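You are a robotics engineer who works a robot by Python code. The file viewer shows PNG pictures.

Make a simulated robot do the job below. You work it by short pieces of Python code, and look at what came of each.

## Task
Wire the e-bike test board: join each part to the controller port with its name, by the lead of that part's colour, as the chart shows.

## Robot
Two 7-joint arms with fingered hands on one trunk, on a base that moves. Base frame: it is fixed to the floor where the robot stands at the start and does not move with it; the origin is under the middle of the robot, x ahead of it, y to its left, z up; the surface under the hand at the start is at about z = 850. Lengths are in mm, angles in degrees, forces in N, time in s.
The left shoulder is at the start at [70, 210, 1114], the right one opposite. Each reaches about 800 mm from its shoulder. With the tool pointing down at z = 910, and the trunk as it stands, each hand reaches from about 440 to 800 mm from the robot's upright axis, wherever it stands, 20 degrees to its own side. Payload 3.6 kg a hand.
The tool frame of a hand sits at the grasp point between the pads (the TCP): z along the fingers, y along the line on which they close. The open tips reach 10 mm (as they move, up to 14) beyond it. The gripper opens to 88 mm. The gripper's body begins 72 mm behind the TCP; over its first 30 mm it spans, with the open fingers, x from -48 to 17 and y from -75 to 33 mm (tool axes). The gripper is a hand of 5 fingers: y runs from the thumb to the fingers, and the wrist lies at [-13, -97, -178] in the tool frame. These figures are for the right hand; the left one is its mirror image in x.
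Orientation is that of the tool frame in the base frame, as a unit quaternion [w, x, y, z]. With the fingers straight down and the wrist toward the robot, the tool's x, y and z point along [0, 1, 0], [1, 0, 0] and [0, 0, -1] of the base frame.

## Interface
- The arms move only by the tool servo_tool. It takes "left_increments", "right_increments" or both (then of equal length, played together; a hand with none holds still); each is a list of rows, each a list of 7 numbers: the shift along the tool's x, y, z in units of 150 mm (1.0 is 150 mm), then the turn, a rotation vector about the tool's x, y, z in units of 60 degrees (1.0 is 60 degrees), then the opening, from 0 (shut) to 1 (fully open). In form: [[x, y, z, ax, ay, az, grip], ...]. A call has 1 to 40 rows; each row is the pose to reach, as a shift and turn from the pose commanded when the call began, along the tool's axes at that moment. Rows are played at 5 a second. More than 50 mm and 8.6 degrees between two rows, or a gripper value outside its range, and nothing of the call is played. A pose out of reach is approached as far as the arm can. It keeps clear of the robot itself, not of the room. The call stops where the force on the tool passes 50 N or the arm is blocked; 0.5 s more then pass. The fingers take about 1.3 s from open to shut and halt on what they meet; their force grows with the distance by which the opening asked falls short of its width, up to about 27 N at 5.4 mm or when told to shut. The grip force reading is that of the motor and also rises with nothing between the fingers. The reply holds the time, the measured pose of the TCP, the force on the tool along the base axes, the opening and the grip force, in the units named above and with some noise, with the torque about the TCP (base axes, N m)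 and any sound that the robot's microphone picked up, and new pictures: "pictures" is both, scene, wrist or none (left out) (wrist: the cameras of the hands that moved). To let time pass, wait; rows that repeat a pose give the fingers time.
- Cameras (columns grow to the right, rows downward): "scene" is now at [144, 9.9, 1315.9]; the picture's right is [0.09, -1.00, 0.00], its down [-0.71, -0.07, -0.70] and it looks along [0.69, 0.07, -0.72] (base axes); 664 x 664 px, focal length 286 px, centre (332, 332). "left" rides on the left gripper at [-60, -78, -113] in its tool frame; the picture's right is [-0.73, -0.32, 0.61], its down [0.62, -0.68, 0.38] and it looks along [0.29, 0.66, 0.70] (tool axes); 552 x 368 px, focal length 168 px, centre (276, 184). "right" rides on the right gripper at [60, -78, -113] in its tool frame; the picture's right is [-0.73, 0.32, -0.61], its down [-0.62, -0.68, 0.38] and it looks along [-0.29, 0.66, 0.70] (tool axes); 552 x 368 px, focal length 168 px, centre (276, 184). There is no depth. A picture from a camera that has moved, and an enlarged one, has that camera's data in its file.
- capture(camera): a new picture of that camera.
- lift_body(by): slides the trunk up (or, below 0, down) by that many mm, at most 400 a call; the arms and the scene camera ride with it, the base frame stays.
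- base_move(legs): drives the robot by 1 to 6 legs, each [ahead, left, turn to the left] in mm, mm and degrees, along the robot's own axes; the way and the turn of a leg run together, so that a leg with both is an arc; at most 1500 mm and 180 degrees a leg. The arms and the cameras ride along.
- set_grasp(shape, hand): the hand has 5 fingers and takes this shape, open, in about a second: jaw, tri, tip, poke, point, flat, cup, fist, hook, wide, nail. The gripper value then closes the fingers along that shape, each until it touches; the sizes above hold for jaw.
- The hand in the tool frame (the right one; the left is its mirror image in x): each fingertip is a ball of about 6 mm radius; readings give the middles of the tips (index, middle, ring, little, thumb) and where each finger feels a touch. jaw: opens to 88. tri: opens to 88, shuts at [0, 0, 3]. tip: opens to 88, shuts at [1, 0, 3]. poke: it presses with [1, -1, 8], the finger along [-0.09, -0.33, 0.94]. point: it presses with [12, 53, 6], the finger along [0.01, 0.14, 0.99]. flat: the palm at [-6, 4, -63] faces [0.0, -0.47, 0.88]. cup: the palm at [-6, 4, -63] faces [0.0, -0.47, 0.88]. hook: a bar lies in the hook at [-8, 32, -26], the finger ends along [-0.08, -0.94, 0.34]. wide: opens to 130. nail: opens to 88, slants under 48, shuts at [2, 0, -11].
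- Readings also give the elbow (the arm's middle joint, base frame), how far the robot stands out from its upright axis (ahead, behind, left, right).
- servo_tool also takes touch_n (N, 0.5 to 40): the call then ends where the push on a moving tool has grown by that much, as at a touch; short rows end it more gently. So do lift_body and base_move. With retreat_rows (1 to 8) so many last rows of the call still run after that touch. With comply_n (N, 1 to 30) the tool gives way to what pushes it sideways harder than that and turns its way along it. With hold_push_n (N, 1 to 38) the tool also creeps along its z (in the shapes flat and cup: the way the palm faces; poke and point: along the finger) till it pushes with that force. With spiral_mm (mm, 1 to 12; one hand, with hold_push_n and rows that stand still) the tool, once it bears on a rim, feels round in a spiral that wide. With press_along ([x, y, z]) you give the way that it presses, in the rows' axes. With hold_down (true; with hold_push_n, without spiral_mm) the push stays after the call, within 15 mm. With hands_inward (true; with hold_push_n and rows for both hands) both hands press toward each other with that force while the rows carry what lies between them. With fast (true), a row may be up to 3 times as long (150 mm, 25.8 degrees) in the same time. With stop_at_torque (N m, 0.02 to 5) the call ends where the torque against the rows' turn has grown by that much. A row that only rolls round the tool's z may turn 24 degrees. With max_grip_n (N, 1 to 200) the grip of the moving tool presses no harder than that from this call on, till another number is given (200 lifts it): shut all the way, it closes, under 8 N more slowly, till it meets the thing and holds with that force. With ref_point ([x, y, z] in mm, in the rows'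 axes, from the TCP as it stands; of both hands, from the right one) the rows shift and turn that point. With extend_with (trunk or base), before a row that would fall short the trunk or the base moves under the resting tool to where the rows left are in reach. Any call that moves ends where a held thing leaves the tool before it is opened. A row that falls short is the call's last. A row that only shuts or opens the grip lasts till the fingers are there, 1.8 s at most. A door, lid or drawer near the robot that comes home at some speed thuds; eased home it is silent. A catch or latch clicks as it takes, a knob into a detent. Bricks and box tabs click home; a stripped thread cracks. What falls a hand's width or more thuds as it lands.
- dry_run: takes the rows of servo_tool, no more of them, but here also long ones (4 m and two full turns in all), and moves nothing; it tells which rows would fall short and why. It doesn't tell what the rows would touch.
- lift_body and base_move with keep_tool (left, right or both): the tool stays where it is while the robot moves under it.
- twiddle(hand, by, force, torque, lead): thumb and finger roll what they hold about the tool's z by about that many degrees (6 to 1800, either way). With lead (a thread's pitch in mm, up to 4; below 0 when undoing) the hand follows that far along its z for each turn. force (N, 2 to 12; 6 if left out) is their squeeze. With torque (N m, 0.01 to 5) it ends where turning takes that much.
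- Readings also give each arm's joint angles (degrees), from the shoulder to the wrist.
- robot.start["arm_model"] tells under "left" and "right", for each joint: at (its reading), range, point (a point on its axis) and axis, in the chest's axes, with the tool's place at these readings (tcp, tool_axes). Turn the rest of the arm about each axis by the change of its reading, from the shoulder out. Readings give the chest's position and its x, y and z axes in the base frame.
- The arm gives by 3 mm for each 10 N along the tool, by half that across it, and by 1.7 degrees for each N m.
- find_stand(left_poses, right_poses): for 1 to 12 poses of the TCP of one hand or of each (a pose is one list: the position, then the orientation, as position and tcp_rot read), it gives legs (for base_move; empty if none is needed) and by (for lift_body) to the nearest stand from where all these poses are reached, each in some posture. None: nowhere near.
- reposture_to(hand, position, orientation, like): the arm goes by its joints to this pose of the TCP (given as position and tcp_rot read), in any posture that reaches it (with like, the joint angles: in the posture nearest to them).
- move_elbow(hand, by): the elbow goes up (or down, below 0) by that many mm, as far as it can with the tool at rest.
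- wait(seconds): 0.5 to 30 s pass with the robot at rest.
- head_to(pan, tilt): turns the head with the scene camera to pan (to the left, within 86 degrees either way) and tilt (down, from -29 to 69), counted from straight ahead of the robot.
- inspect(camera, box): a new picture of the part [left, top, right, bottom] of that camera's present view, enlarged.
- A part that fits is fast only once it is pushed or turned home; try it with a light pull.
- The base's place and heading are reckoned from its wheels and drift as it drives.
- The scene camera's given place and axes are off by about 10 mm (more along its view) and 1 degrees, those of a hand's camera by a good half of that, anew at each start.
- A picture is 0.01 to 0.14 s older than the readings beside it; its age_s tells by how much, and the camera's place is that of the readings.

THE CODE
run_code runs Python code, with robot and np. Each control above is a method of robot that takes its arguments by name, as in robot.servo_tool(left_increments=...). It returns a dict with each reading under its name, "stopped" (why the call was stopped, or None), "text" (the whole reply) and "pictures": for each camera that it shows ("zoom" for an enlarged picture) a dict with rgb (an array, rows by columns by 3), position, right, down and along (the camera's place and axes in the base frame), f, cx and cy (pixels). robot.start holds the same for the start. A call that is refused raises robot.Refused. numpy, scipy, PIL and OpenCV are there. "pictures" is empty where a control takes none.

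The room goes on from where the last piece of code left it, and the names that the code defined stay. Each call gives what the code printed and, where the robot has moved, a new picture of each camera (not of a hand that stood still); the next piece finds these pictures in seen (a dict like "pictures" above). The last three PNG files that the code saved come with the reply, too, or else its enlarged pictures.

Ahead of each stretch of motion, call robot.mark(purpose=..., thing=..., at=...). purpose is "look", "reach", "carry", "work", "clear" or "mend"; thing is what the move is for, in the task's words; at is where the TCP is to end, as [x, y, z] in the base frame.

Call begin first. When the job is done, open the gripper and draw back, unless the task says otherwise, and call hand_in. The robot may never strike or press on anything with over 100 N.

Request:
begin()

```text
The code runs in /workdir/runs/start0.
time: 0.0
left_position: [391.8, 296.7, 1159.6]
left_tcp_rot: [0.0, 0.707, 0.707, -0.001]
left_force: [0.4, 0.4, 1.1]
left_moment: [-0.02, 0.0, 0.03]
left_gripper_width: 87.7
left_grasp_force: 0.0
left_shape: jaw
left_fingertips: [[-5.5, 48.6, 1.3], [8.8, 50.3, 2.5], [22.8, 49.6, -0.3], [36.0, 47.9, -16.4], [0.2, -50.8, 0.5]]
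left_joint angles: [14.2, 119.5, 18.8, 124.4, 109.5, -69.7, 41.5]
left_elbow: [59.8, 471.3, 1277.3]
right_position: [586.5, -43.4, 1072.6]
right_tcp_rot: [-0.001, 0.707, 0.707, -0.001]
right_force: [0.0, -0.4, 0.3]
right_moment: [-0.02, -0.02, -0.02]
right_gripper_width: 87.5
right_grasp_force: 0.1
right_shape: jaw
right_fingertips: [[4.9, 49.5, 1.9], [-8.8, 50.4, 2.9], [-23.7, 49.9, -0.4], [-35.7, 47.1, -15.8], [0.5, -49.9, 0.2]]
right_joint angles: [109.7, 24.4, -92.1, 89.9, -105.9, 80.9, -112.9]
right_elbow: [348.6, -310.5, 1211.8]
trunk travel left (down, up): [-650.0, 290.0]
robot x, y, heading: [-3.5, 0.5, -0.1]
stands out: [650.0, 267.0, 552.0, 372.0]
chest position: [2.2, 0.7, 1113.0]
chest axes: [[1.0, 0.0, -0.0023], [0.0, 1.0, -0.0009], [0.0023, 0.0009, 1.0]]
head pan, tilt: [5.4, 45.7]
at 0 s; pictures: scene, right, left
```

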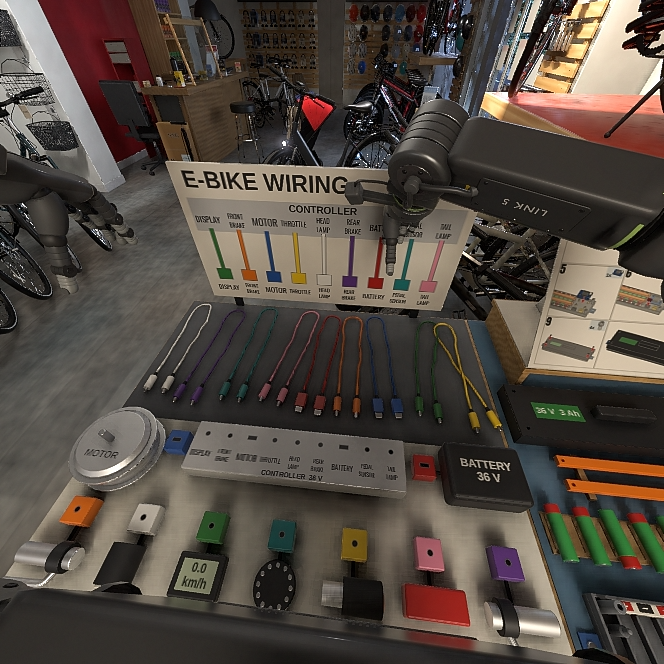

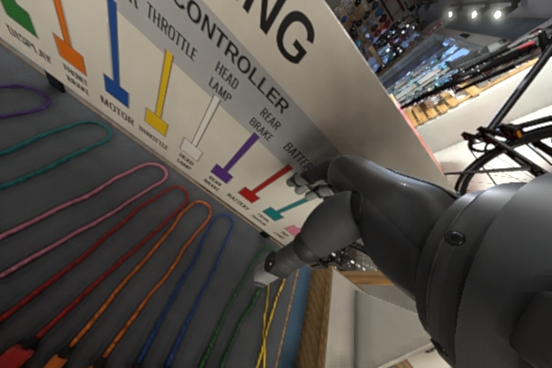

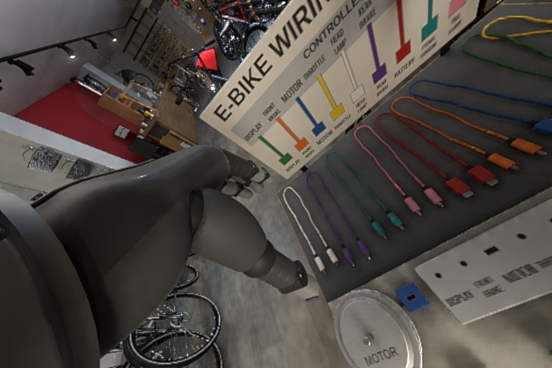

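```python
import time
print(robot.start.keys())
print({k:(v if k!='rgb' else v.shape) for k,v in robot.start['pictures']['scene'].items()})
print(robot.start['arm_model'])
from PIL import Image
def insp(cam,box,name):
    r=robot.inspect(camera=cam,box=box)
    p=r['pictures']['zoom']
    Image.fromarray(p['rgb']).save(name+'.png')
    print(name,{k:(v if k!='rgb' else v.shape) for k,v in p.items()})
    return p
z1=insp('scene',[130,290,330,490],'z1')
z2=insp('scene',[320,300,520,500],'z2')
z3=insp('scene',[160,150,480,330],'z3')
```

```text
dict_keys(['stopped', 'text', 'time', 'left_position', 'left_tcp_rot', 'left_force', 'left_moment', 'left_gripper_width', 'left_grasp_force', 'left_shape', 'left_fingertips', 'left_joint angles', 'left_elbow', 'right_position', 'right_tcp_rot', 'right_force', 'right_moment', 'right_gripper_width', 'right_grasp_force', 'right_shape', 'right_fingertips', 'right_joint angles', 'right_elbow', 'trunk travel left (down, up)', 'robot x, y, heading', 'stands out', 'chest position', 'chest axes', 'head pan, tilt', 'pictures', 'arm_model'])
{'position': array([ 144. ,    9.9, 1315.9]), 'right': array([ 9.450e-02, -9.955e-01,  7.000e-04]), 'down': array([-0.7138, -0.0682, -0.6971]), 'along': array([ 0.694 ,  0.0653, -0.717 ]), 'f': 285.8, 'cx': 332.0, 'cy': 332.0, 'age_s': 0.04, 'rgb': (664, 664, 3)}
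{'left': {'at': [14.23, 119.54, 18.81, 124.36, 109.54, -69.73, 41.54], 'range': [[-66.0, 170.0], [-23.0, 147.0], [-147.0, 147.0], [2.0, 144.0], [-164.0, 164.0], [-81.0, 81.0], [-172.0, 172.0]], 'point': [[67.4, 141.3, 0.4], [67.4, 209.2, 0.5], [56.2, 289.3, 44.5], [54.6, 471.4, 162.0], [137.2, 431.6, 195.6], [289.4, 308.4, 224.9], [322.6, 308.4, 181.1]], 'axis': [[0.0, -1.0, -0.0009], [0.9687, -0.0002, 0.2481], [0.1223, -0.8695, -0.4785], [0.5166, 0.4674, -0.7174], [-0.7686, 0.6223, -0.148], [-0.5283, -0.748, -0.4016], [-0.6046, -0.0006, 0.7965]], 'slides': [False, False, False, False, False, False, False], 'tcp': [386.9, 295.9, 47.5], 'tool_axes': [[0.0002, 1.0, 0.0009], [1.0, -0.0002, 0.0035], [0.0035, 0.0009, -1.0]]}, 'right': {'at': [109.74, 24.36, -92.08, 89.86, -105.93, 80.91, -112.93], 'range': [[-66.0, 170.0], [-23.0, 147.0], [-147.0, 147.0], [2.0, 144.0], [-164.0, 164.0], [-81.0, 81.0], [-172.0, 172.0]], 'point': [[67.4, -143.4, 0.2], [67.4, -211.3, 0.1], [146.3, -249.3, 28.6], [341.9, -311.5, 98.1], [404.2, -238.8, 117.1], [483.9, -58.7, 138.5], [517.1, -58.7, 94.7]], 'axis': [[0.0, -1.0, -0.0009], [0.34, 0.0009, -0.9404], [0.8567, -0.4128, 0.3093], [-0.3257, 0.0321, 0.9449], [0.402, 0.9093, 0.1077], [-0.7335, 0.3902, -0.5565], [0.6047, 0.0007, -0.7964]], 'slides': [False, False, False, False, False, False, False], 'tcp': [581.4, -46.0, -39.0], 'tool_axes': [[0.0001, 1.0, 0.001], [1.0, -0.0001, 0.0036], [0.0036, 0.001, -1.0]]}}
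z1 {'position': array([ 144. ,    9.9, 1315.9]), 'right': array([ 9.450e-02, -9.955e-01,  7.000e-04]), 'down': array([-0.7138, -0.0682, -0.6971]), 'along': array([ 0.694 ,  0.0653, -0.717 ]), 'f': 948.8, 'cx': 670.6, 'cy': 139.4, 'age_s': 0.04, 'rgb': (664, 664, 3)}
z2 {'position': array([ 144. ,    9.9, 1315.9]), 'right': array([ 9.450e-02, -9.955e-01,  7.000e-04]), 'down': array([-0.7138, -0.0682, -0.6971]), 'along': array([ 0.694 ,  0.0653, -0.717 ]), 'f': 948.8, 'cx': 39.8, 'cy': 106.2, 'age_s': 0.04, 'rgb': (664, 664, 3)}
z3 {'position': array([ 144. ,    9.9, 1315.9]), 'right': array([ 9.450e-02, -9.955e-01,  7.000e-04]), 'down': array([-0.7138, -0.0682, -0.6971]), 'along': array([ 0.694 ,  0.0653, -0.717 ]), 'f': 593.0, 'cx': 356.9, 'cy': 522.9, 'age_s': 0.04, 'rgb': (664, 664, 3)}
at 0 s; pictures: z1.png, z2.png, z3.png
```

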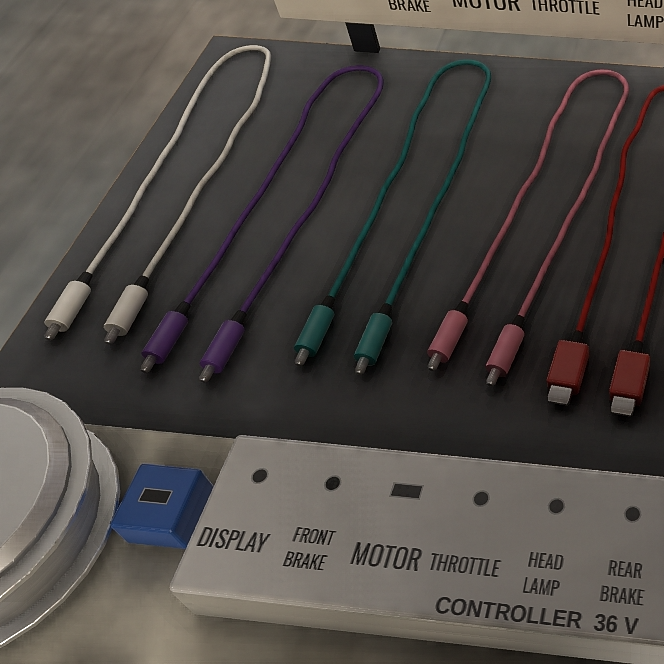

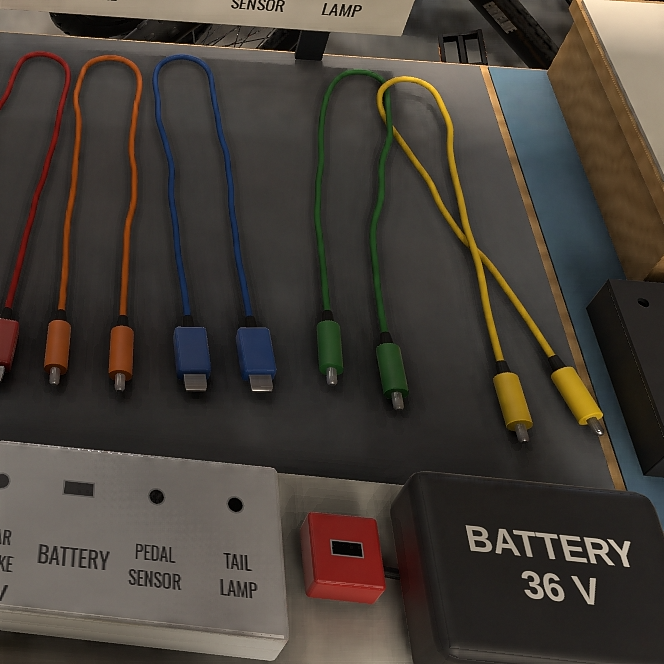

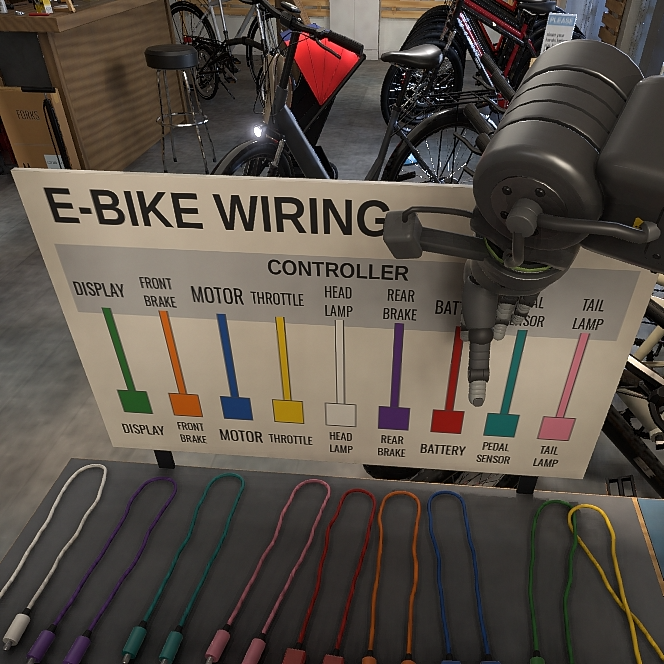

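```python
z4=insp('scene',[0,430,240,670-6],'z4')
z5=insp('scene',[180,440,400,660],'z5')
z6=insp('scene',[370,440,590,660],'z6')
```

```text
z4 {'position': array([ 144. ,    9.9, 1315.9]), 'right': array([ 9.450e-02, -9.955e-01,  7.000e-04]), 'down': array([-0.7138, -0.0682, -0.6971]), 'along': array([ 0.694 ,  0.0653, -0.717 ]), 'f': 790.6, 'cx': 918.5, 'cy': -254.5, 'age_s': 0.04, 'rgb': (664, 664, 3)}
z5 {'position': array([ 144. ,    9.9, 1315.9]), 'right': array([ 9.450e-02, -9.955e-01,  7.000e-04]), 'down': array([-0.7138, -0.0682, -0.6971]), 'along': array([ 0.694 ,  0.0653, -0.717 ]), 'f': 862.5, 'cx': 458.8, 'cy': -326.0, 'age_s': 0.04, 'rgb': (664, 664, 3)}
z6 {'position': array([ 144. ,    9.9, 1315.9]), 'right': array([ 9.450e-02, -9.955e-01,  7.000e-04]), 'down': array([-0.7138, -0.0682, -0.6971]), 'along': array([ 0.694 ,  0.0653, -0.717 ]), 'f': 862.5, 'cx': -114.7, 'cy': -326.0, 'age_s': 0.04, 'rgb': (664, 664, 3)}
at 0 s; pictures: z4.png, z5.png, z6.png
```

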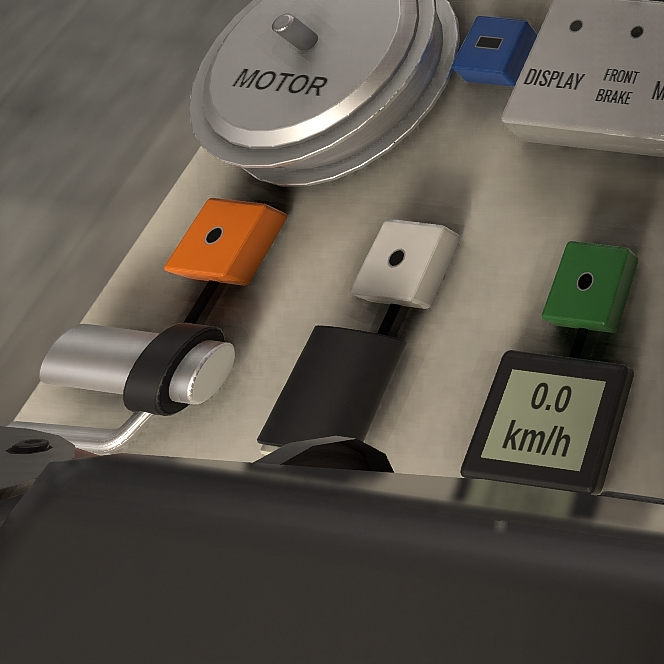

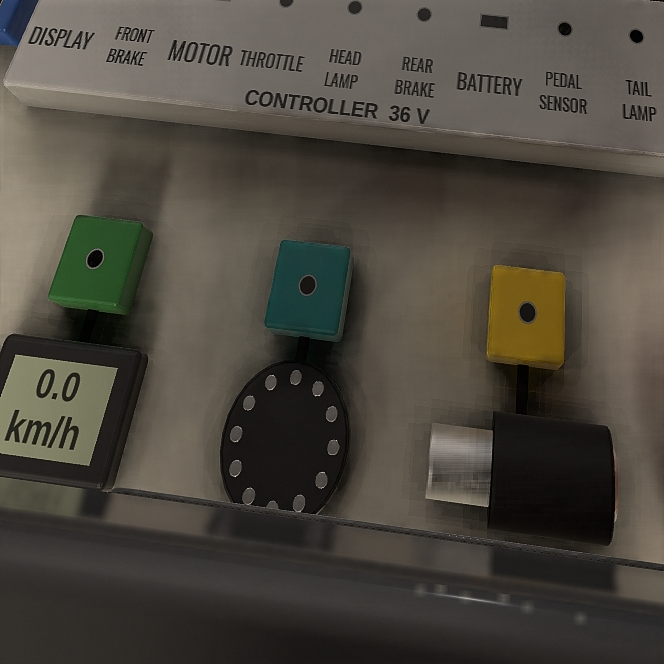

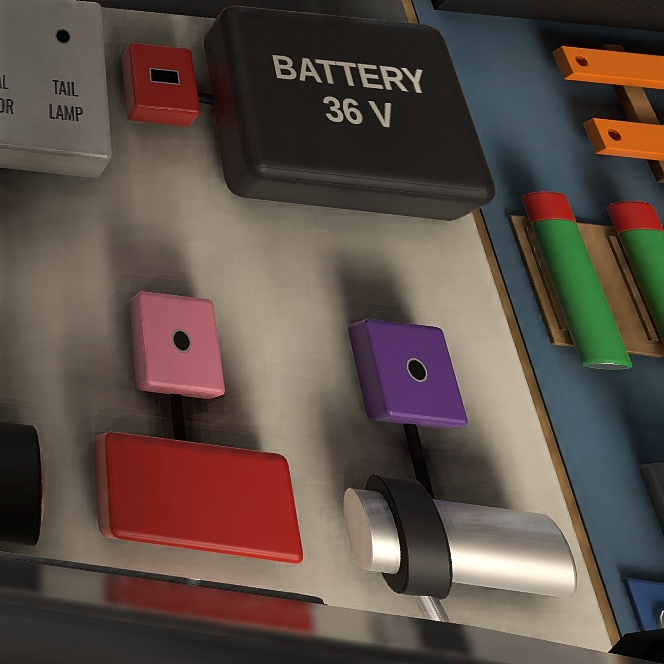

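```python
z7=insp('scene',[135,340,245,450],'z7')
z8=insp('scene',[280,360,390,470],'z8')
z9=insp('left',[300,130,552,330],'z9')
```

```text
z7 {'position': array([ 144. ,    9.9, 1315.9]), 'right': array([ 9.450e-02, -9.955e-01,  7.000e-04]), 'down': array([-0.7138, -0.0682, -0.6971]), 'along': array([ 0.694 ,  0.0653, -0.717 ]), 'f': 1725.0, 'cx': 1189.2, 'cy': -48.3, 'age_s': 0.04, 'rgb': (664, 664, 3)}
z8 {'position': array([ 144. ,    9.9, 1315.9]), 'right': array([ 9.450e-02, -9.955e-01,  7.000e-04]), 'down': array([-0.7138, -0.0682, -0.6971]), 'along': array([ 0.694 ,  0.0653, -0.717 ]), 'f': 1725.0, 'cx': 313.9, 'cy': -169.0, 'age_s': 0.04, 'rgb': (664, 664, 3)}
z9 {'position': array([ 313.8,  238. , 1272.3]), 'right': array([-0.3236, -0.7261, -0.6066]), 'down': array([-0.6823,  0.6232, -0.3821]), 'along': array([ 0.6555,  0.2903, -0.6971]), 'f': 309.1, 'cx': 44.2, 'cy': 99.4, 'age_s': 0.042, 'rgb': (368, 552, 3)}
at 0 s; pictures: z7.png, z8.png, z9.png
```

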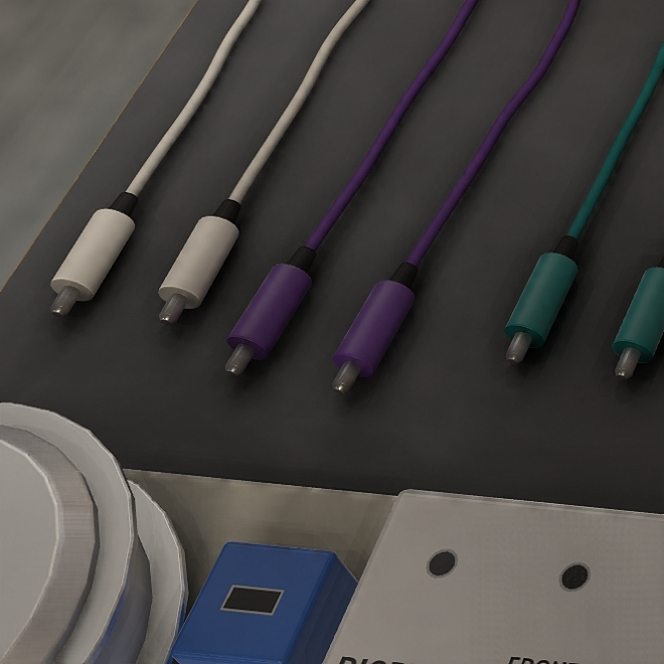

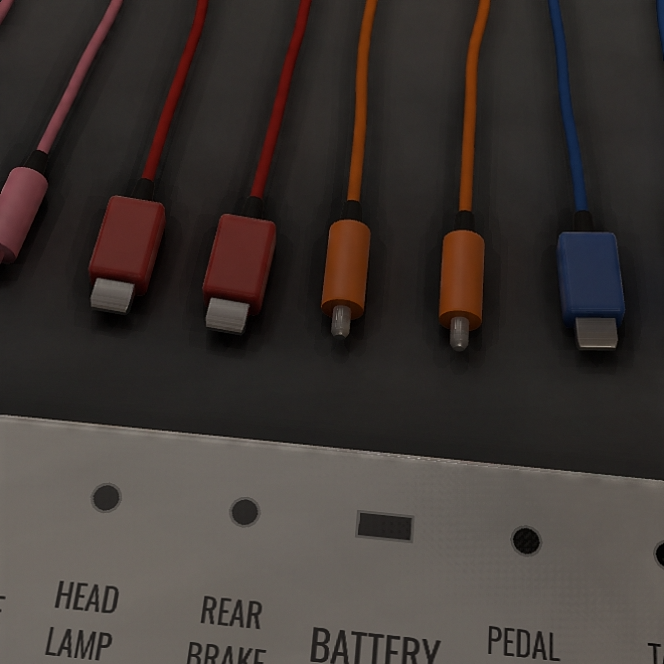

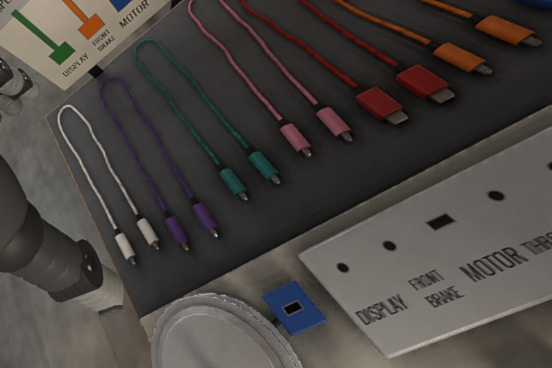

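```python
lib = r'''
import numpy as np, cv2, pickle, time, os
from PIL import Image, ImageDraw
from scipy.spatial.transform import Rotation as Rot, Slerp
from scipy.optimize import least_squares
np.set_printoptions(precision=2, suppress=True, linewidth=160)
def q2R(q): 
    q=np.array(q,float); return Rot.from_quat([q[1],q[2],q[3],q[0]]).as_matrix()
def R2q(R):
    q=Rot.from_matrix(R).as_quat(); return [float(q[3]),float(q[0]),float(q[1]),float(q[2])]
def rv(v): return Rot.from_rotvec(np.array(v,float)).as_matrix()
def Rx(a): return rv([np.radians(a),0,0])
def Ry(a): return rv([0,np.radians(a),0])
def Rz(a): return rv([0,0,np.radians(a)])
def unit(v): v=np.array(v,float); return v/np.linalg.norm(v)
def camR(p):
    M=np.stack([p['right'],p['down'],p['along']],1).astype(float)
    U,S,Vt=np.linalg.svd(M); return U@Vt
SIZE={'scene':(664,664),'left':(552,368),'right':(552,368)}
def meta(p): return {k:v for k,v in p.items() if k!='rgb'}
def save(img,name):
    Image.fromarray(np.ascontiguousarray(img)).save(name+'.png')
'''
open('lib0.py','w').write(lib); exec(lib)
r=robot.inspect(camera='scene',box=[100,300,210,410]); print(r.keys()); print(r['text'])
t=time.time()
r=robot.capture(camera='scene'); print(r.keys()); print(r['text'], time.time()-t)
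print(meta(r['pictures']['scene']))
t=time.time()
r=robot.inspect(camera='left',box=[0,0,92,61]); print(meta(r['pictures']['zoom']),r['pictures']['zoom']['rgb'].shape, time.time()-t)
import os; print(os.listdir('.'), os.cpu_count())
```

```text
dict_keys(['stopped', 'text', '6.04 times; it has an f, cx and cy of its own', 'pictures'])
6.04 times; it has an f, cx and cy of its own
dict_keys(['stopped', 'text', 'taken', 'pictures'])
taken 3.027534246444702
{'position': array([ 144. ,    9.9, 1315.9]), 'right': array([ 0.09, -1.  ,  0.  ]), 'down': array([-0.71, -0.07, -0.7 ]), 'along': array([ 0.69,  0.07, -0.72]), 'f': 285.8, 'cx': 332.0, 'cy': 332.0, 'age_s': 0.04}
{'position': array([ 313.8,  238. , 1272.3]), 'right': array([-0.32, -0.73, -0.61]), 'down': array([-0.68,  0.62, -0.38]), 'along': array([ 0.66,  0.29, -0.7 ]), 'f': 1007.8, 'cx': 1656.0, 'cy': 1104.0, 'age_s': 0.042} (368, 552, 3) 1.0222461223602295
['z6.png', 'now.json', '.link', 'z9.png', '.new', '.mark', '.shown', 'z8.png', 'z3.png', 'z1.png', 'lib0.py', 'z4.png', 'printed.txt', 'z5.png', 'pics', 'z7.png', 'z2.png'] 2
at 0 s; pictures: 011_zoom.png, 013_zoom.png
```

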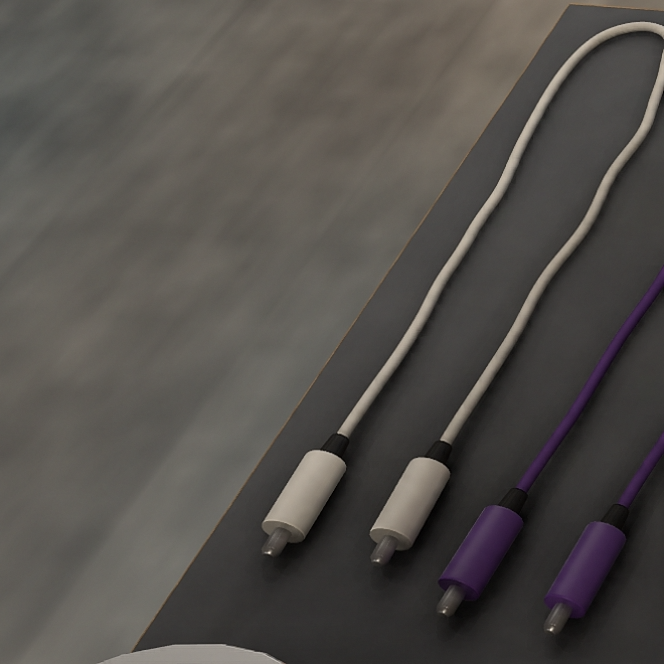

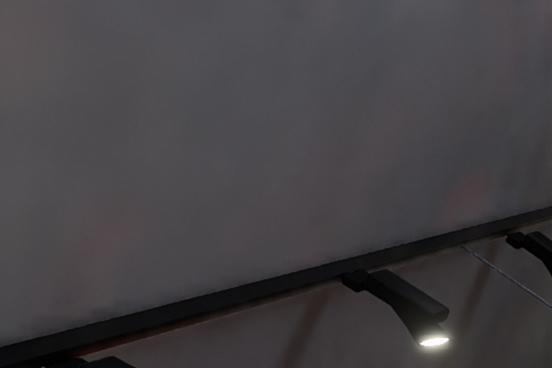

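```python
lib1 = r'''
F0={'scene':285.8,'left':167.97,'right':167.97}
STATE={}
def upd(r):
    for k,v in r.items():
        if k not in ('pictures','text','arm_model'): STATE[k]=v
    return r
def mosaic(cam,box,s=6):
    """big picture (dict like a picture) of box at scale s"""
    W,H=SIZE[cam]; tw,th=W/s,H/s
    l,t,r_,b=box
    l=max(0,l);t=max(0,t);r_=min(W,r_);b=min(H,b)
    nx=int(np.ceil((r_-l)/(tw-2))); ny=int(np.ceil((b-t)/(th-2)))
    xs=np.linspace(l,max(l,r_-tw),nx) if nx>1 else [l]; ys=np.linspace(t,max(t,b-th),ny) if ny>1 else [t]
    ow,oh=int((r_-l)*s),int((b-t)*s)
    out=np.zeros((oh,ow,3),np.uint8); f=F0[cam]*s; cx=(W/2-l)*s; cy=(H/2-t)*s
    pos=[];Rs=[]
    for y in ys:
        for x in xs:
            x=min(x,W-tw); y=min(y,H-th)
            p=robot.inspect(camera=cam,box=[float(x),float(y),float(x+tw),float(y+th)])['pictures']['zoom']
            k=f/p['f']
            M=np.array([[k,0,cx-k*p['cx']+0.5*k-0.5],[0,k,cy-k*p['cy']+0.5*k-0.5]])
            im=cv2.warpAffine(p['rgb'],M,(ow,oh),flags=cv2.INTER_CUBIC)
            m=np.zeros(p['rgb'].shape[:2],np.uint8); m[2:-2,2:-2]=1
            m=cv2.warpAffine(m,M,(ow,oh),flags=cv2.INTER_NEAREST)>0
            out[m]=im[m]; pos.append(p['position']); Rs.append(camR(p))
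    R=Rot.from_matrix(np.array(Rs)).mean().as_matrix()
    return dict(rgb=out,position=np.mean(pos,0),right=R[:,0],down=R[:,1],along=R[:,2],f=f,cx=cx,cy=cy,cam=cam,state=dict(STATE))
PICS={}
def keep(name,p):
    PICS[name]=p; os.makedirs('st',exist_ok=True); pickle.dump(p,open('st/'+name+'.pk','wb')); return p
'''
open('lib1.py','w').write(lib1); exec(lib1)
upd(robot.start)
t=time.time()
keep('s0',mosaic('scene',[0,150,640,650],6)); print(time.time()-t)
keep('l0',mosaic('left',[180,0,552,368],4)); keep('r0',mosaic('right',[0,0,400,368],4)); print(time.time()-t)
save(cv2.resize(PICS['s0']['rgb'],None,fx=1/3,fy=1/3,interpolation=cv2.INTER_AREA),'a')
save(PICS['l0']['rgb'],'b'); save(PICS['r0']['rgb'],'c')
```

```text
79.48638796806335
123.23545384407043
at 0 s; pictures: a.png, b.png, c.png
```

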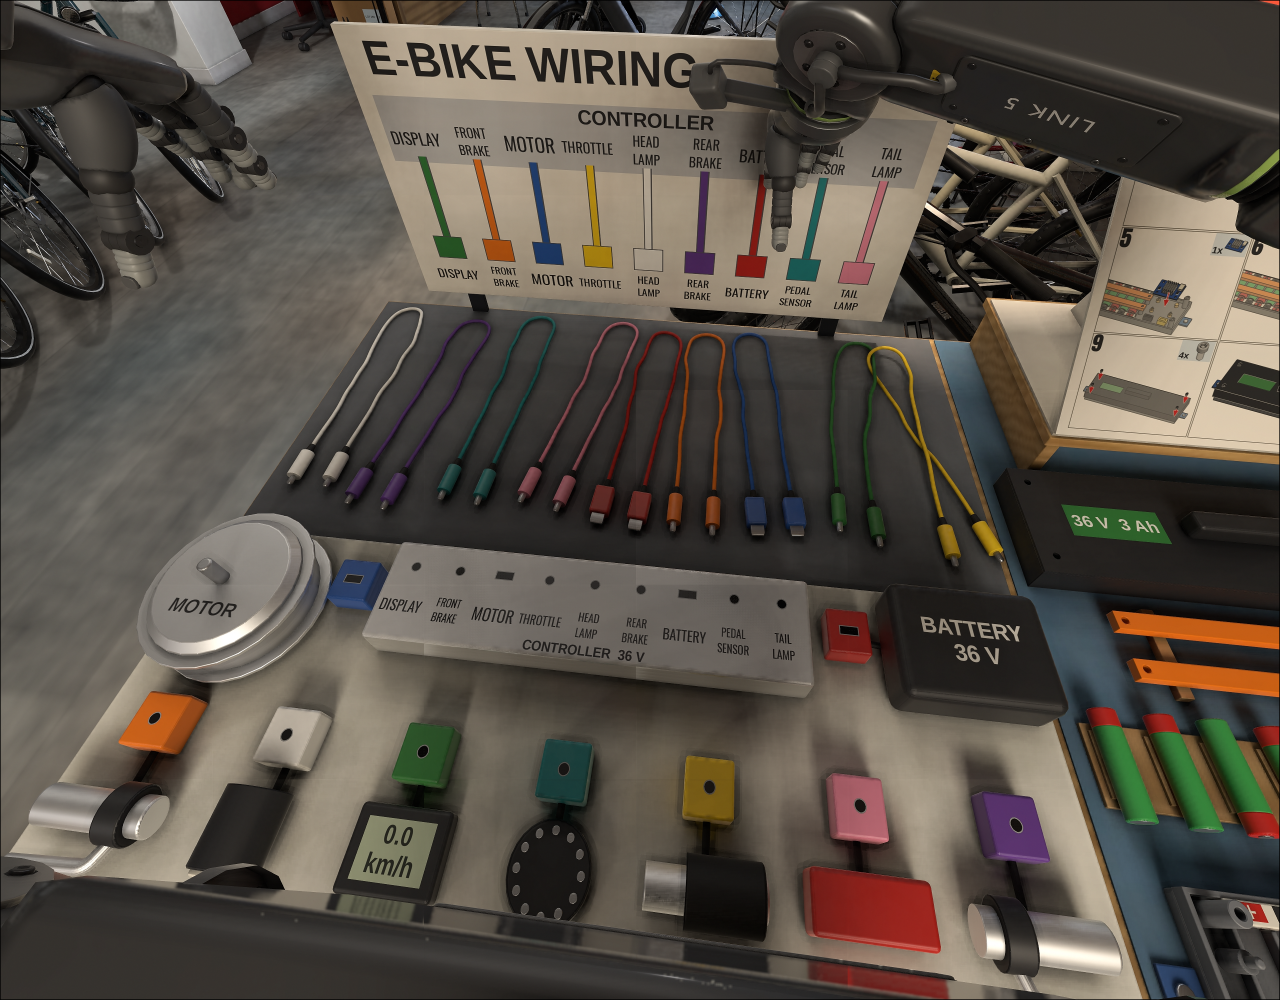

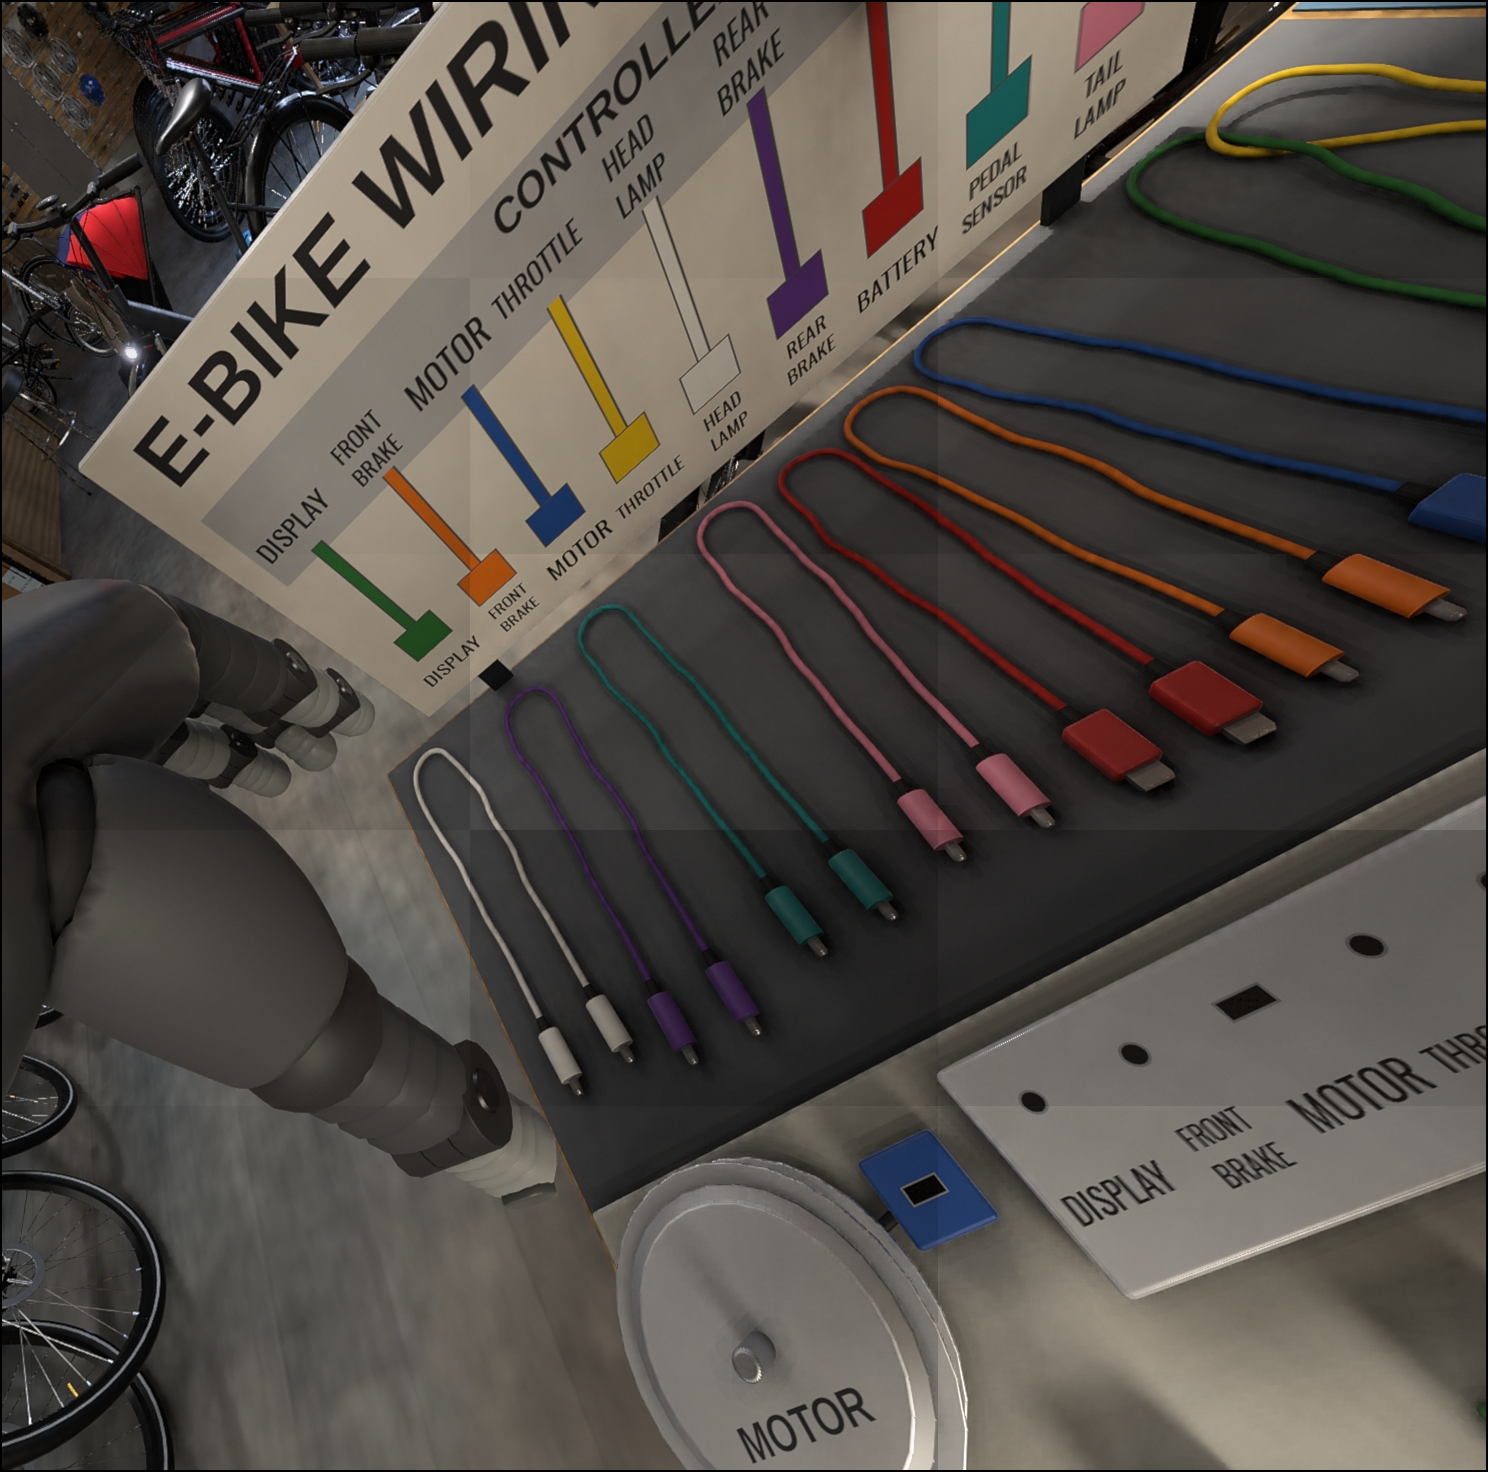

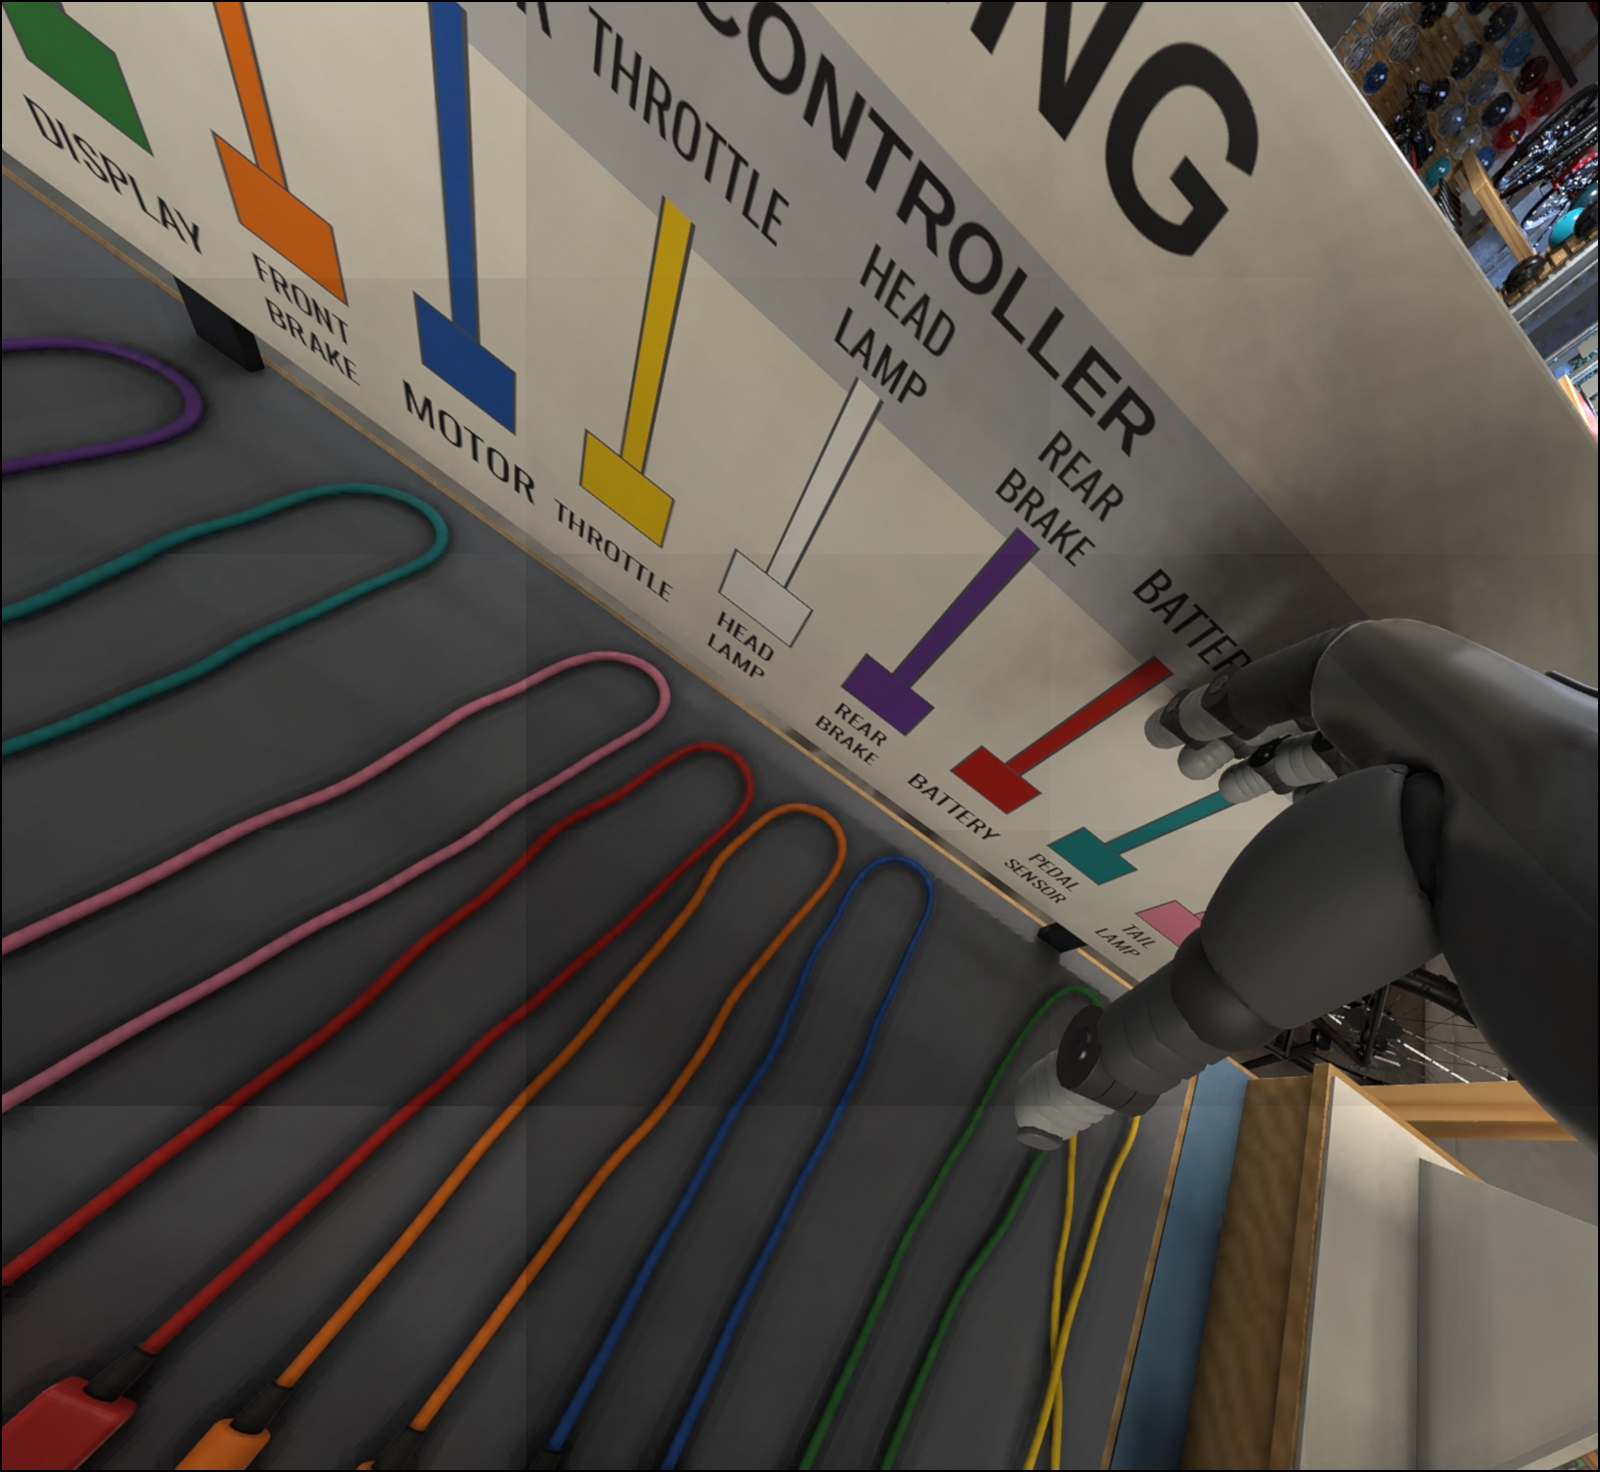

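```python
lib2 = r'''
def ray(p,uv):
    # uv in array index coords (pixel centre = index); principal point is in edge coords
    R=camR(p); d=R@np.array([(uv[0]+0.5-p['cx'])/p['f'],(uv[1]+0.5-p['cy'])/p['f'],1.0]); return np.array(p['position'],float),d/np.linalg.norm(d)
def proj(p,X):
    X=np.asarray(X,float); c=(X-p['position'])@camR(p)
    return np.stack([p['f']*c[...,0]/c[...,2]+p['cx']-0.5,p['f']*c[...,1]/c[...,2]+p['cy']-0.5],-1)
def onz(p,uv,z):
    o,d=ray(p,uv); return o+d*(z-o[2])/d[2]
def tri(obs):
    A=np.zeros((3,3));b=np.zeros(3);rs=[ray(p,uv) for p,uv in obs]
    for o,d in rs:
        M=np.eye(3)-np.outer(d,d);A+=M;b+=M@o
    X=np.linalg.solve(A,b)
    return X,[float(np.linalg.norm(np.cross(X-o,d))) for o,d in rs]
def blob(p,uv,r=30,frac=0.5):
    """centroid of dark blob near uv"""
    im=p['rgb'].astype(float).max(2); u,v=int(round(uv[0])),int(round(uv[1]))
    u0,v0=max(0,u-r),max(0,v-r)
    g=cv2.GaussianBlur(im[v0:v+r+1,u0:u+r+1],(0,0),1.0)
    c=g[v-v0-r//4:v-v0+r//4+1,u-u0-r//4:u-u0+r//4+1]
    lo=np.percentile(c,10); hi=np.median(np.concatenate([g[0],g[-1],g[:,0],g[:,-1]]))
    m=(g<lo+frac*(hi-lo)).astype(np.uint8)
    n,lab,st,ce=cv2.connectedComponentsWithStats(m,connectivity=4)
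    best=None
    for i in range(1,n):
        if st[i,4]<12: continue
        dd=np.hypot(ce[i][0]+u0-uv[0],ce[i][1]+v0-uv[1])
        if best is None or dd<best[0]: best=(dd,i)
    if best is None: return None
    i=best[1]; mm=(lab==i).astype(np.uint8)
    cs,_=cv2.findContours(mm,cv2.RETR_EXTERNAL,cv2.CHAIN_APPROX_NONE); mm=cv2.drawContours(np.zeros_like(mm),cs,-1,1,-1)
    ys,xs=np.nonzero(mm)
    return np.array([xs.mean()+u0,ys.mean()+v0]),len(xs)
def sheet(items,r=40,k=2,cols=8):
    tiles=[]
    for p,uv,name in items:
        M=np.array([[k,0,k*(r-uv[0])],[0,k,k*(r-uv[1])]],float)
        t=cv2.warpAffine(p['rgb'],M,(2*r*k,2*r*k),flags=cv2.INTER_CUBIC)
        cv2.drawMarker(t,(r*k,r*k),(0,255,0),cv2.MARKER_CROSS,9,1); cv2.putText(t,name,(2,12),0,0.4,(255,255,0),1); tiles.append(t)
    while len(tiles)%cols: tiles.append(np.zeros_like(tiles[0]))
    return np.vstack([np.hstack(tiles[i:i+cols]) for i in range(0,len(tiles),cols)])
'''
open('lib2.py','w').write(lib2); exec(lib2)
s0,l0,r0=PICS['s0'],PICS['l0'],PICS['r0']
H0={'c_green':(416,566),'c_orange':(460,571),'c_blue':(504,575),'c_yellow':(549,580),'c_white':(595,584),'c_purple':(641,589),'c_red':(687,594),'c_teal':(734,599),'c_pink':(781,604),
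'p_blue':(353,578),'p_red':(848,630),'p_orange':(154,717),'p_white':(286,734),'p_green':(422,751),'p_teal':(563,768),'p_yellow':(709,787),'p_pink':(860,805),'p_purple':(1016,824)}
OBS={} # (pic,feature)->uv
items=[]
for k,uv in H0.items():
    b=blob(s0,np.array(uv)*3+1,r=40); OBS['s0',k]=b[0]; items.append((s0,b[0],k+' %d'%b[1]))
for k,uv in {'c_green':(1033,1101),'c_orange':(1134,1054),'c_blue':(1246,1002),'c_yellow':(1366,945),'p_blue':(925,1188)}.items():
    b=blob(l0,uv,r=40); OBS['l0',k]=b[0]; items.append((l0,b[0],k))
    print(k,tri([(s0,OBS['s0',k]),(l0,b[0])]))
save(sheet(items),'a')
for n,a,b in [('white tip',(290,483),(580,1091)),('teal2 tip',(476,509),(894,916)),('orange2 tip',(712,535),(1462,616)),('mat corner',(388,302),(388,774)),('chart tl',(331,22),(78,464)),('chart bl',(427,291),(429,716)),('axle',(204,564),(747,1366)),('ctrl c',(362,636),(1131,1298))]:
    print(n,tri([(s0,np.array(a)*3+1),(l0,b)]))
```

```text
c_green (array([311.18, 216.41, 901.56]), [5.876755550420964, 5.876755550420847])
c_orange (array([310.81, 181.17, 902.82]), [5.139440645657634, 5.1394406456577135])
c_blue (array([310.43, 146.09, 904.27]), [4.374871803705004, 4.374871803704951])
c_yellow (array([310.07, 111.47, 905.86]), [3.625064729704066, 3.6250647297040985])
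p_blue (array([301.77, 267.14, 889.96]), [6.994269023541576, 6.9942690235416745])
white tip (array([397.15, 391.07, 853.93]), [7.747314853699195, 7.74731485369923])
teal2 tip (array([391.26, 205.23, 852.23]), [2.450119340460123, 2.4501193404602275])
orange2 tip (array([378.38,  -9.08, 870.81]), [0.09879417326911957, 0.09879417326912743])
mat corner (array([703.41, 439.13, 817.37]), [2.8384356242204336, 2.838435624220422])
chart tl (array([ 707.71,  372.26, 1165.77]), [8.832552239915467, 8.832552239915348])
chart bl (array([689.08, 365.7 , 855.42]), [0.5538018474101849, 0.553801847409973])
axle (array([282.15, 346.61, 940.69]), [9.150089150962689, 9.150089150962627])
ctrl c (array([258.81, 234.52, 902.43]), [6.821402534785954, 6.821402534785994])
at 0 s; pictures: a.png
```

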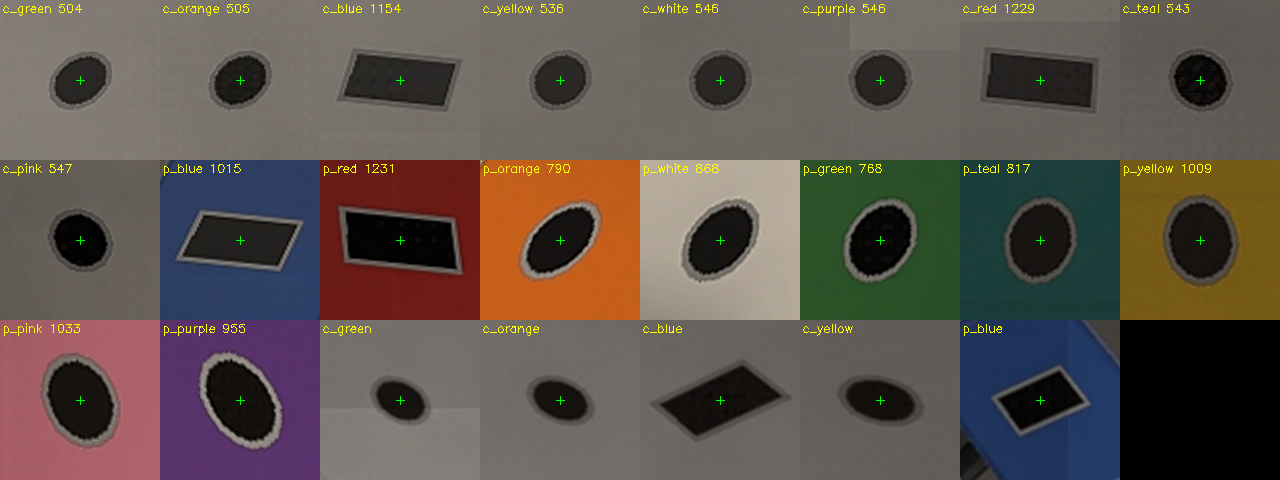

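```python
lib3 = r'''
AM=robot.start['arm_model']
class Arm:
    def __init__(s,h):
        m=AM[h]; s.h=h; s.at=np.array(m['at']); s.lo,s.hi=np.array(m['range']).T
        s.P=np.array(m['point']); s.A=np.array([unit(a) for a in m['axis']]); s.tcp=np.array(m['tcp'])
        U,S,Vt=np.linalg.svd(np.array(m['tool_axes']).T); s.R0=U@Vt
        s.K=[np.array([[0,-a[2],a[1]],[a[2],0,-a[0]],[-a[1],a[0],0]]) for a in s.A]; s.K2=[k@k for k in s.K]
    def fk(s,q,jac=False):
        R=np.eye(3);t=np.zeros(3);P=[];A=[]
        for i in range(7):
            P.append(R@s.P[i]+t);A.append(R@s.A[i])
            a=np.radians(q[i]-s.at[i]); Ri=np.eye(3)+np.sin(a)*s.K[i]+(1-np.cos(a))*s.K2[i]
            t=R@(s.P[i]-Ri@s.P[i])+t; R=R@Ri
        p=R@s.tcp+t; Rt=R@s.R0; P=np.array(P);A=np.array(A)
        if jac: return p,Rt,P,np.vstack([np.cross(A,p-P).T,A.T*200])
        return p,Rt,P
    def ik(s,p,R,q0,it=60,center=0.0,margin=1.0):
        q=np.array(q0,float); lo,hi=s.lo+margin,s.hi-margin; q=np.clip(q,lo,hi)
        for k in range(it):
            pp,RR,P,J=s.fk(q,True)
            e=np.r_[p-pp,200*Rot.from_matrix(R@RR.T).as_rotvec()]
            if np.linalg.norm(e)<0.05 and (center==0 or k>it-10): break
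            free=np.ones(7,bool)
            for _ in range(3):
                Jf=J*free; Ji=Jf.T@np.linalg.inv(Jf@Jf.T+100*np.eye(6)); dq=np.degrees(Ji@e)
                if center and k<it-10:
                    g=np.exp(-(q-s.lo)/12)-np.exp(-(s.hi-q)/12)
                    N=np.eye(7)-np.linalg.pinv(Jf)@Jf; dq+=np.clip(center*(N@(g*free)),-4,4)*free
                bad=((q<=lo+1e-6)&(dq<0))|((q>=hi-1e-6)&(dq>0))
                if not bad.any(): break
                free&=~bad
            mx=np.abs(dq).max()
            if mx>20: dq*=20/mx
            q=np.clip(q+dq,lo,hi)
        pp,RR,P=s.fk(q)
        err=np.linalg.norm(np.r_[p-pp,200*Rot.from_matrix(R@RR.T).as_rotvec()])
        return q,err,float(np.min(np.minimum(q-s.lo,s.hi-q))),P
ARM={h:Arm(h) for h in ('left','right')}
'''
open('lib3.py','w').write(lib3); exec(lib3)
for h in ARM:
    a=ARM[h]; p,R,P=a.fk(a.at); print(h,p,R, (P[5]-p)@R, a.A[6]@R)
    def dist(i,j):
        n=np.cross(a.A[i],a.A[j]); return abs((a.P[i]-a.P[j])@n/np.linalg.norm(n))
    print([round(dist(i,i+1),1) for i in range(6)], round(dist(4,6),1))
    print('zero',a.fk(np.zeros(7))[2], a.fk(np.zeros(7))[0])
W={}
for k in H0: W[k]=onz(s0,OBS['s0',k],900 if k[0]=='c' else 886); print(k,W[k])
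PL0={'white':[(300,462),(336,466)],'purple':[(360,481),(395,487)],'teal':[(451,477),(486,483)],'pink':[(531,480),(566,488)],'red':[(603,500),(640,505)],'orange':[(676,507),(713,510)],'blue':[(755,510),(794,512)],'green':[(838,507),(876,521)],'yellow':[(949,540),(986,537)]}
for c,l in PL0.items(): print(c,[onz(s0,np.array(u)*3+1,862) for u in l])
print(onz(s0,np.array((707,335))*3,857),onz(s0,np.array((388,302))*3,855),onz(s0,np.array((932,340))*3,855))
```

```text
left [386.9 295.9  47.5] [[ 0.  1.  0.]
 [ 1. -0.  0.]
 [ 0.  0. -1.]] [  12.64  -96.88 -177.73] [-0.  -0.6 -0.8]
[np.float64(0.0), np.float64(0.1), np.float64(29.1), np.float64(29.0), np.float64(0.0), np.float64(0.0)] 0.0
zero [[  67.4   141.3     0.4 ]
 [  67.41  209.2     0.5 ]
 [  67.68  209.21  -91.57]
 [  97.31  209.43 -306.26]
 [  68.48  209.55 -399.56]
 [  68.93  209.76 -597.55]
 [  69.05  209.76 -652.52]] [  39.84  197.29 -797.88]
right [581.4 -46.  -39. ] [[ 0.  1.  0.]
 [ 1. -0.  0.]
 [ 0.  0. -1.]] [ -12.53  -96.86 -177.86] [-0.   0.6  0.8]
[np.float64(0.0), np.float64(0.0), np.float64(29.1), np.float64(29.0), np.float64(0.0), np.float64(0.1)] 0.1
zero [[  67.4  -143.4     0.2 ]
 [  67.36 -211.3     0.15]
 [  67.59 -211.2   -91.94]
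 [  97.15 -211.   -306.62]
 [  68.36 -210.91 -399.88]
 [  68.84 -210.66 -597.99]
 [  69.02 -210.64 -652.95]] [  39.74 -197.93 -798.39]
c_green [316.44 213.52 900.  ]
c_orange [316.17 179.32 900.  ]
c_blue [315.88 145.03 900.  ]
c_yellow [315.63 110.93 900.  ]
c_white [315.43  76.82 900.  ]
c_purple [315.12  42.7  900.  ]
c_red [314.86   8.53 900.  ]
c_teal [314.61 -25.46 900.  ]
c_pink [314.39 -59.49 900.  ]
p_blue [308.35 264.61 886.  ]
p_red [ 305.58 -109.28  886.  ]
p_orange [206.62 350.25 886.  ]
p_white [206.04 259.27 886.  ]
p_green [205.49 168.45 886.  ]
p_teal [204.91  77.81 886.  ]
p_yellow [204.36 -12.59 886.  ]
p_pink [ 203.8  -102.84  886.  ]
p_purple [ 203.25 -192.91  886.  ]
white [array([420.88, 382.02, 862.  ]), array([419.81, 345.85, 862.  ])]
purple [array([406.17, 315.73, 862.  ]), array([403.08, 280.91, 862.  ])]
teal [array([418.33, 233.69, 862.  ]), array([415.11, 199.37, 862.  ])]
pink [array([422.19, 158.97, 862.  ]), array([416.89, 124.97, 862.  ])]
red [array([407.83,  89.23, 862.  ]), array([405.96,  55.5 , 862.  ])]
orange [array([407.02,  23.35, 862.  ]), array([407.16,  -9.54, 862.  ])]
blue [array([410.69, -46.62, 862.  ]), array([411.98, -80.92, 862.  ])]
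green [array([ 420.7 , -120.25,  862.  ]), array([ 409.92, -151.7 ,  862.  ])]
yellow [array([ 397.66, -210.73,  862.  ]), array([ 403.49, -242.95,  862.  ])]
[640.15   5.59 857.  ] [664.98 407.03 855.  ] [ 658.83 -257.46  855.  ]
at 0 s; pictures: none, as the robot has not moved
```

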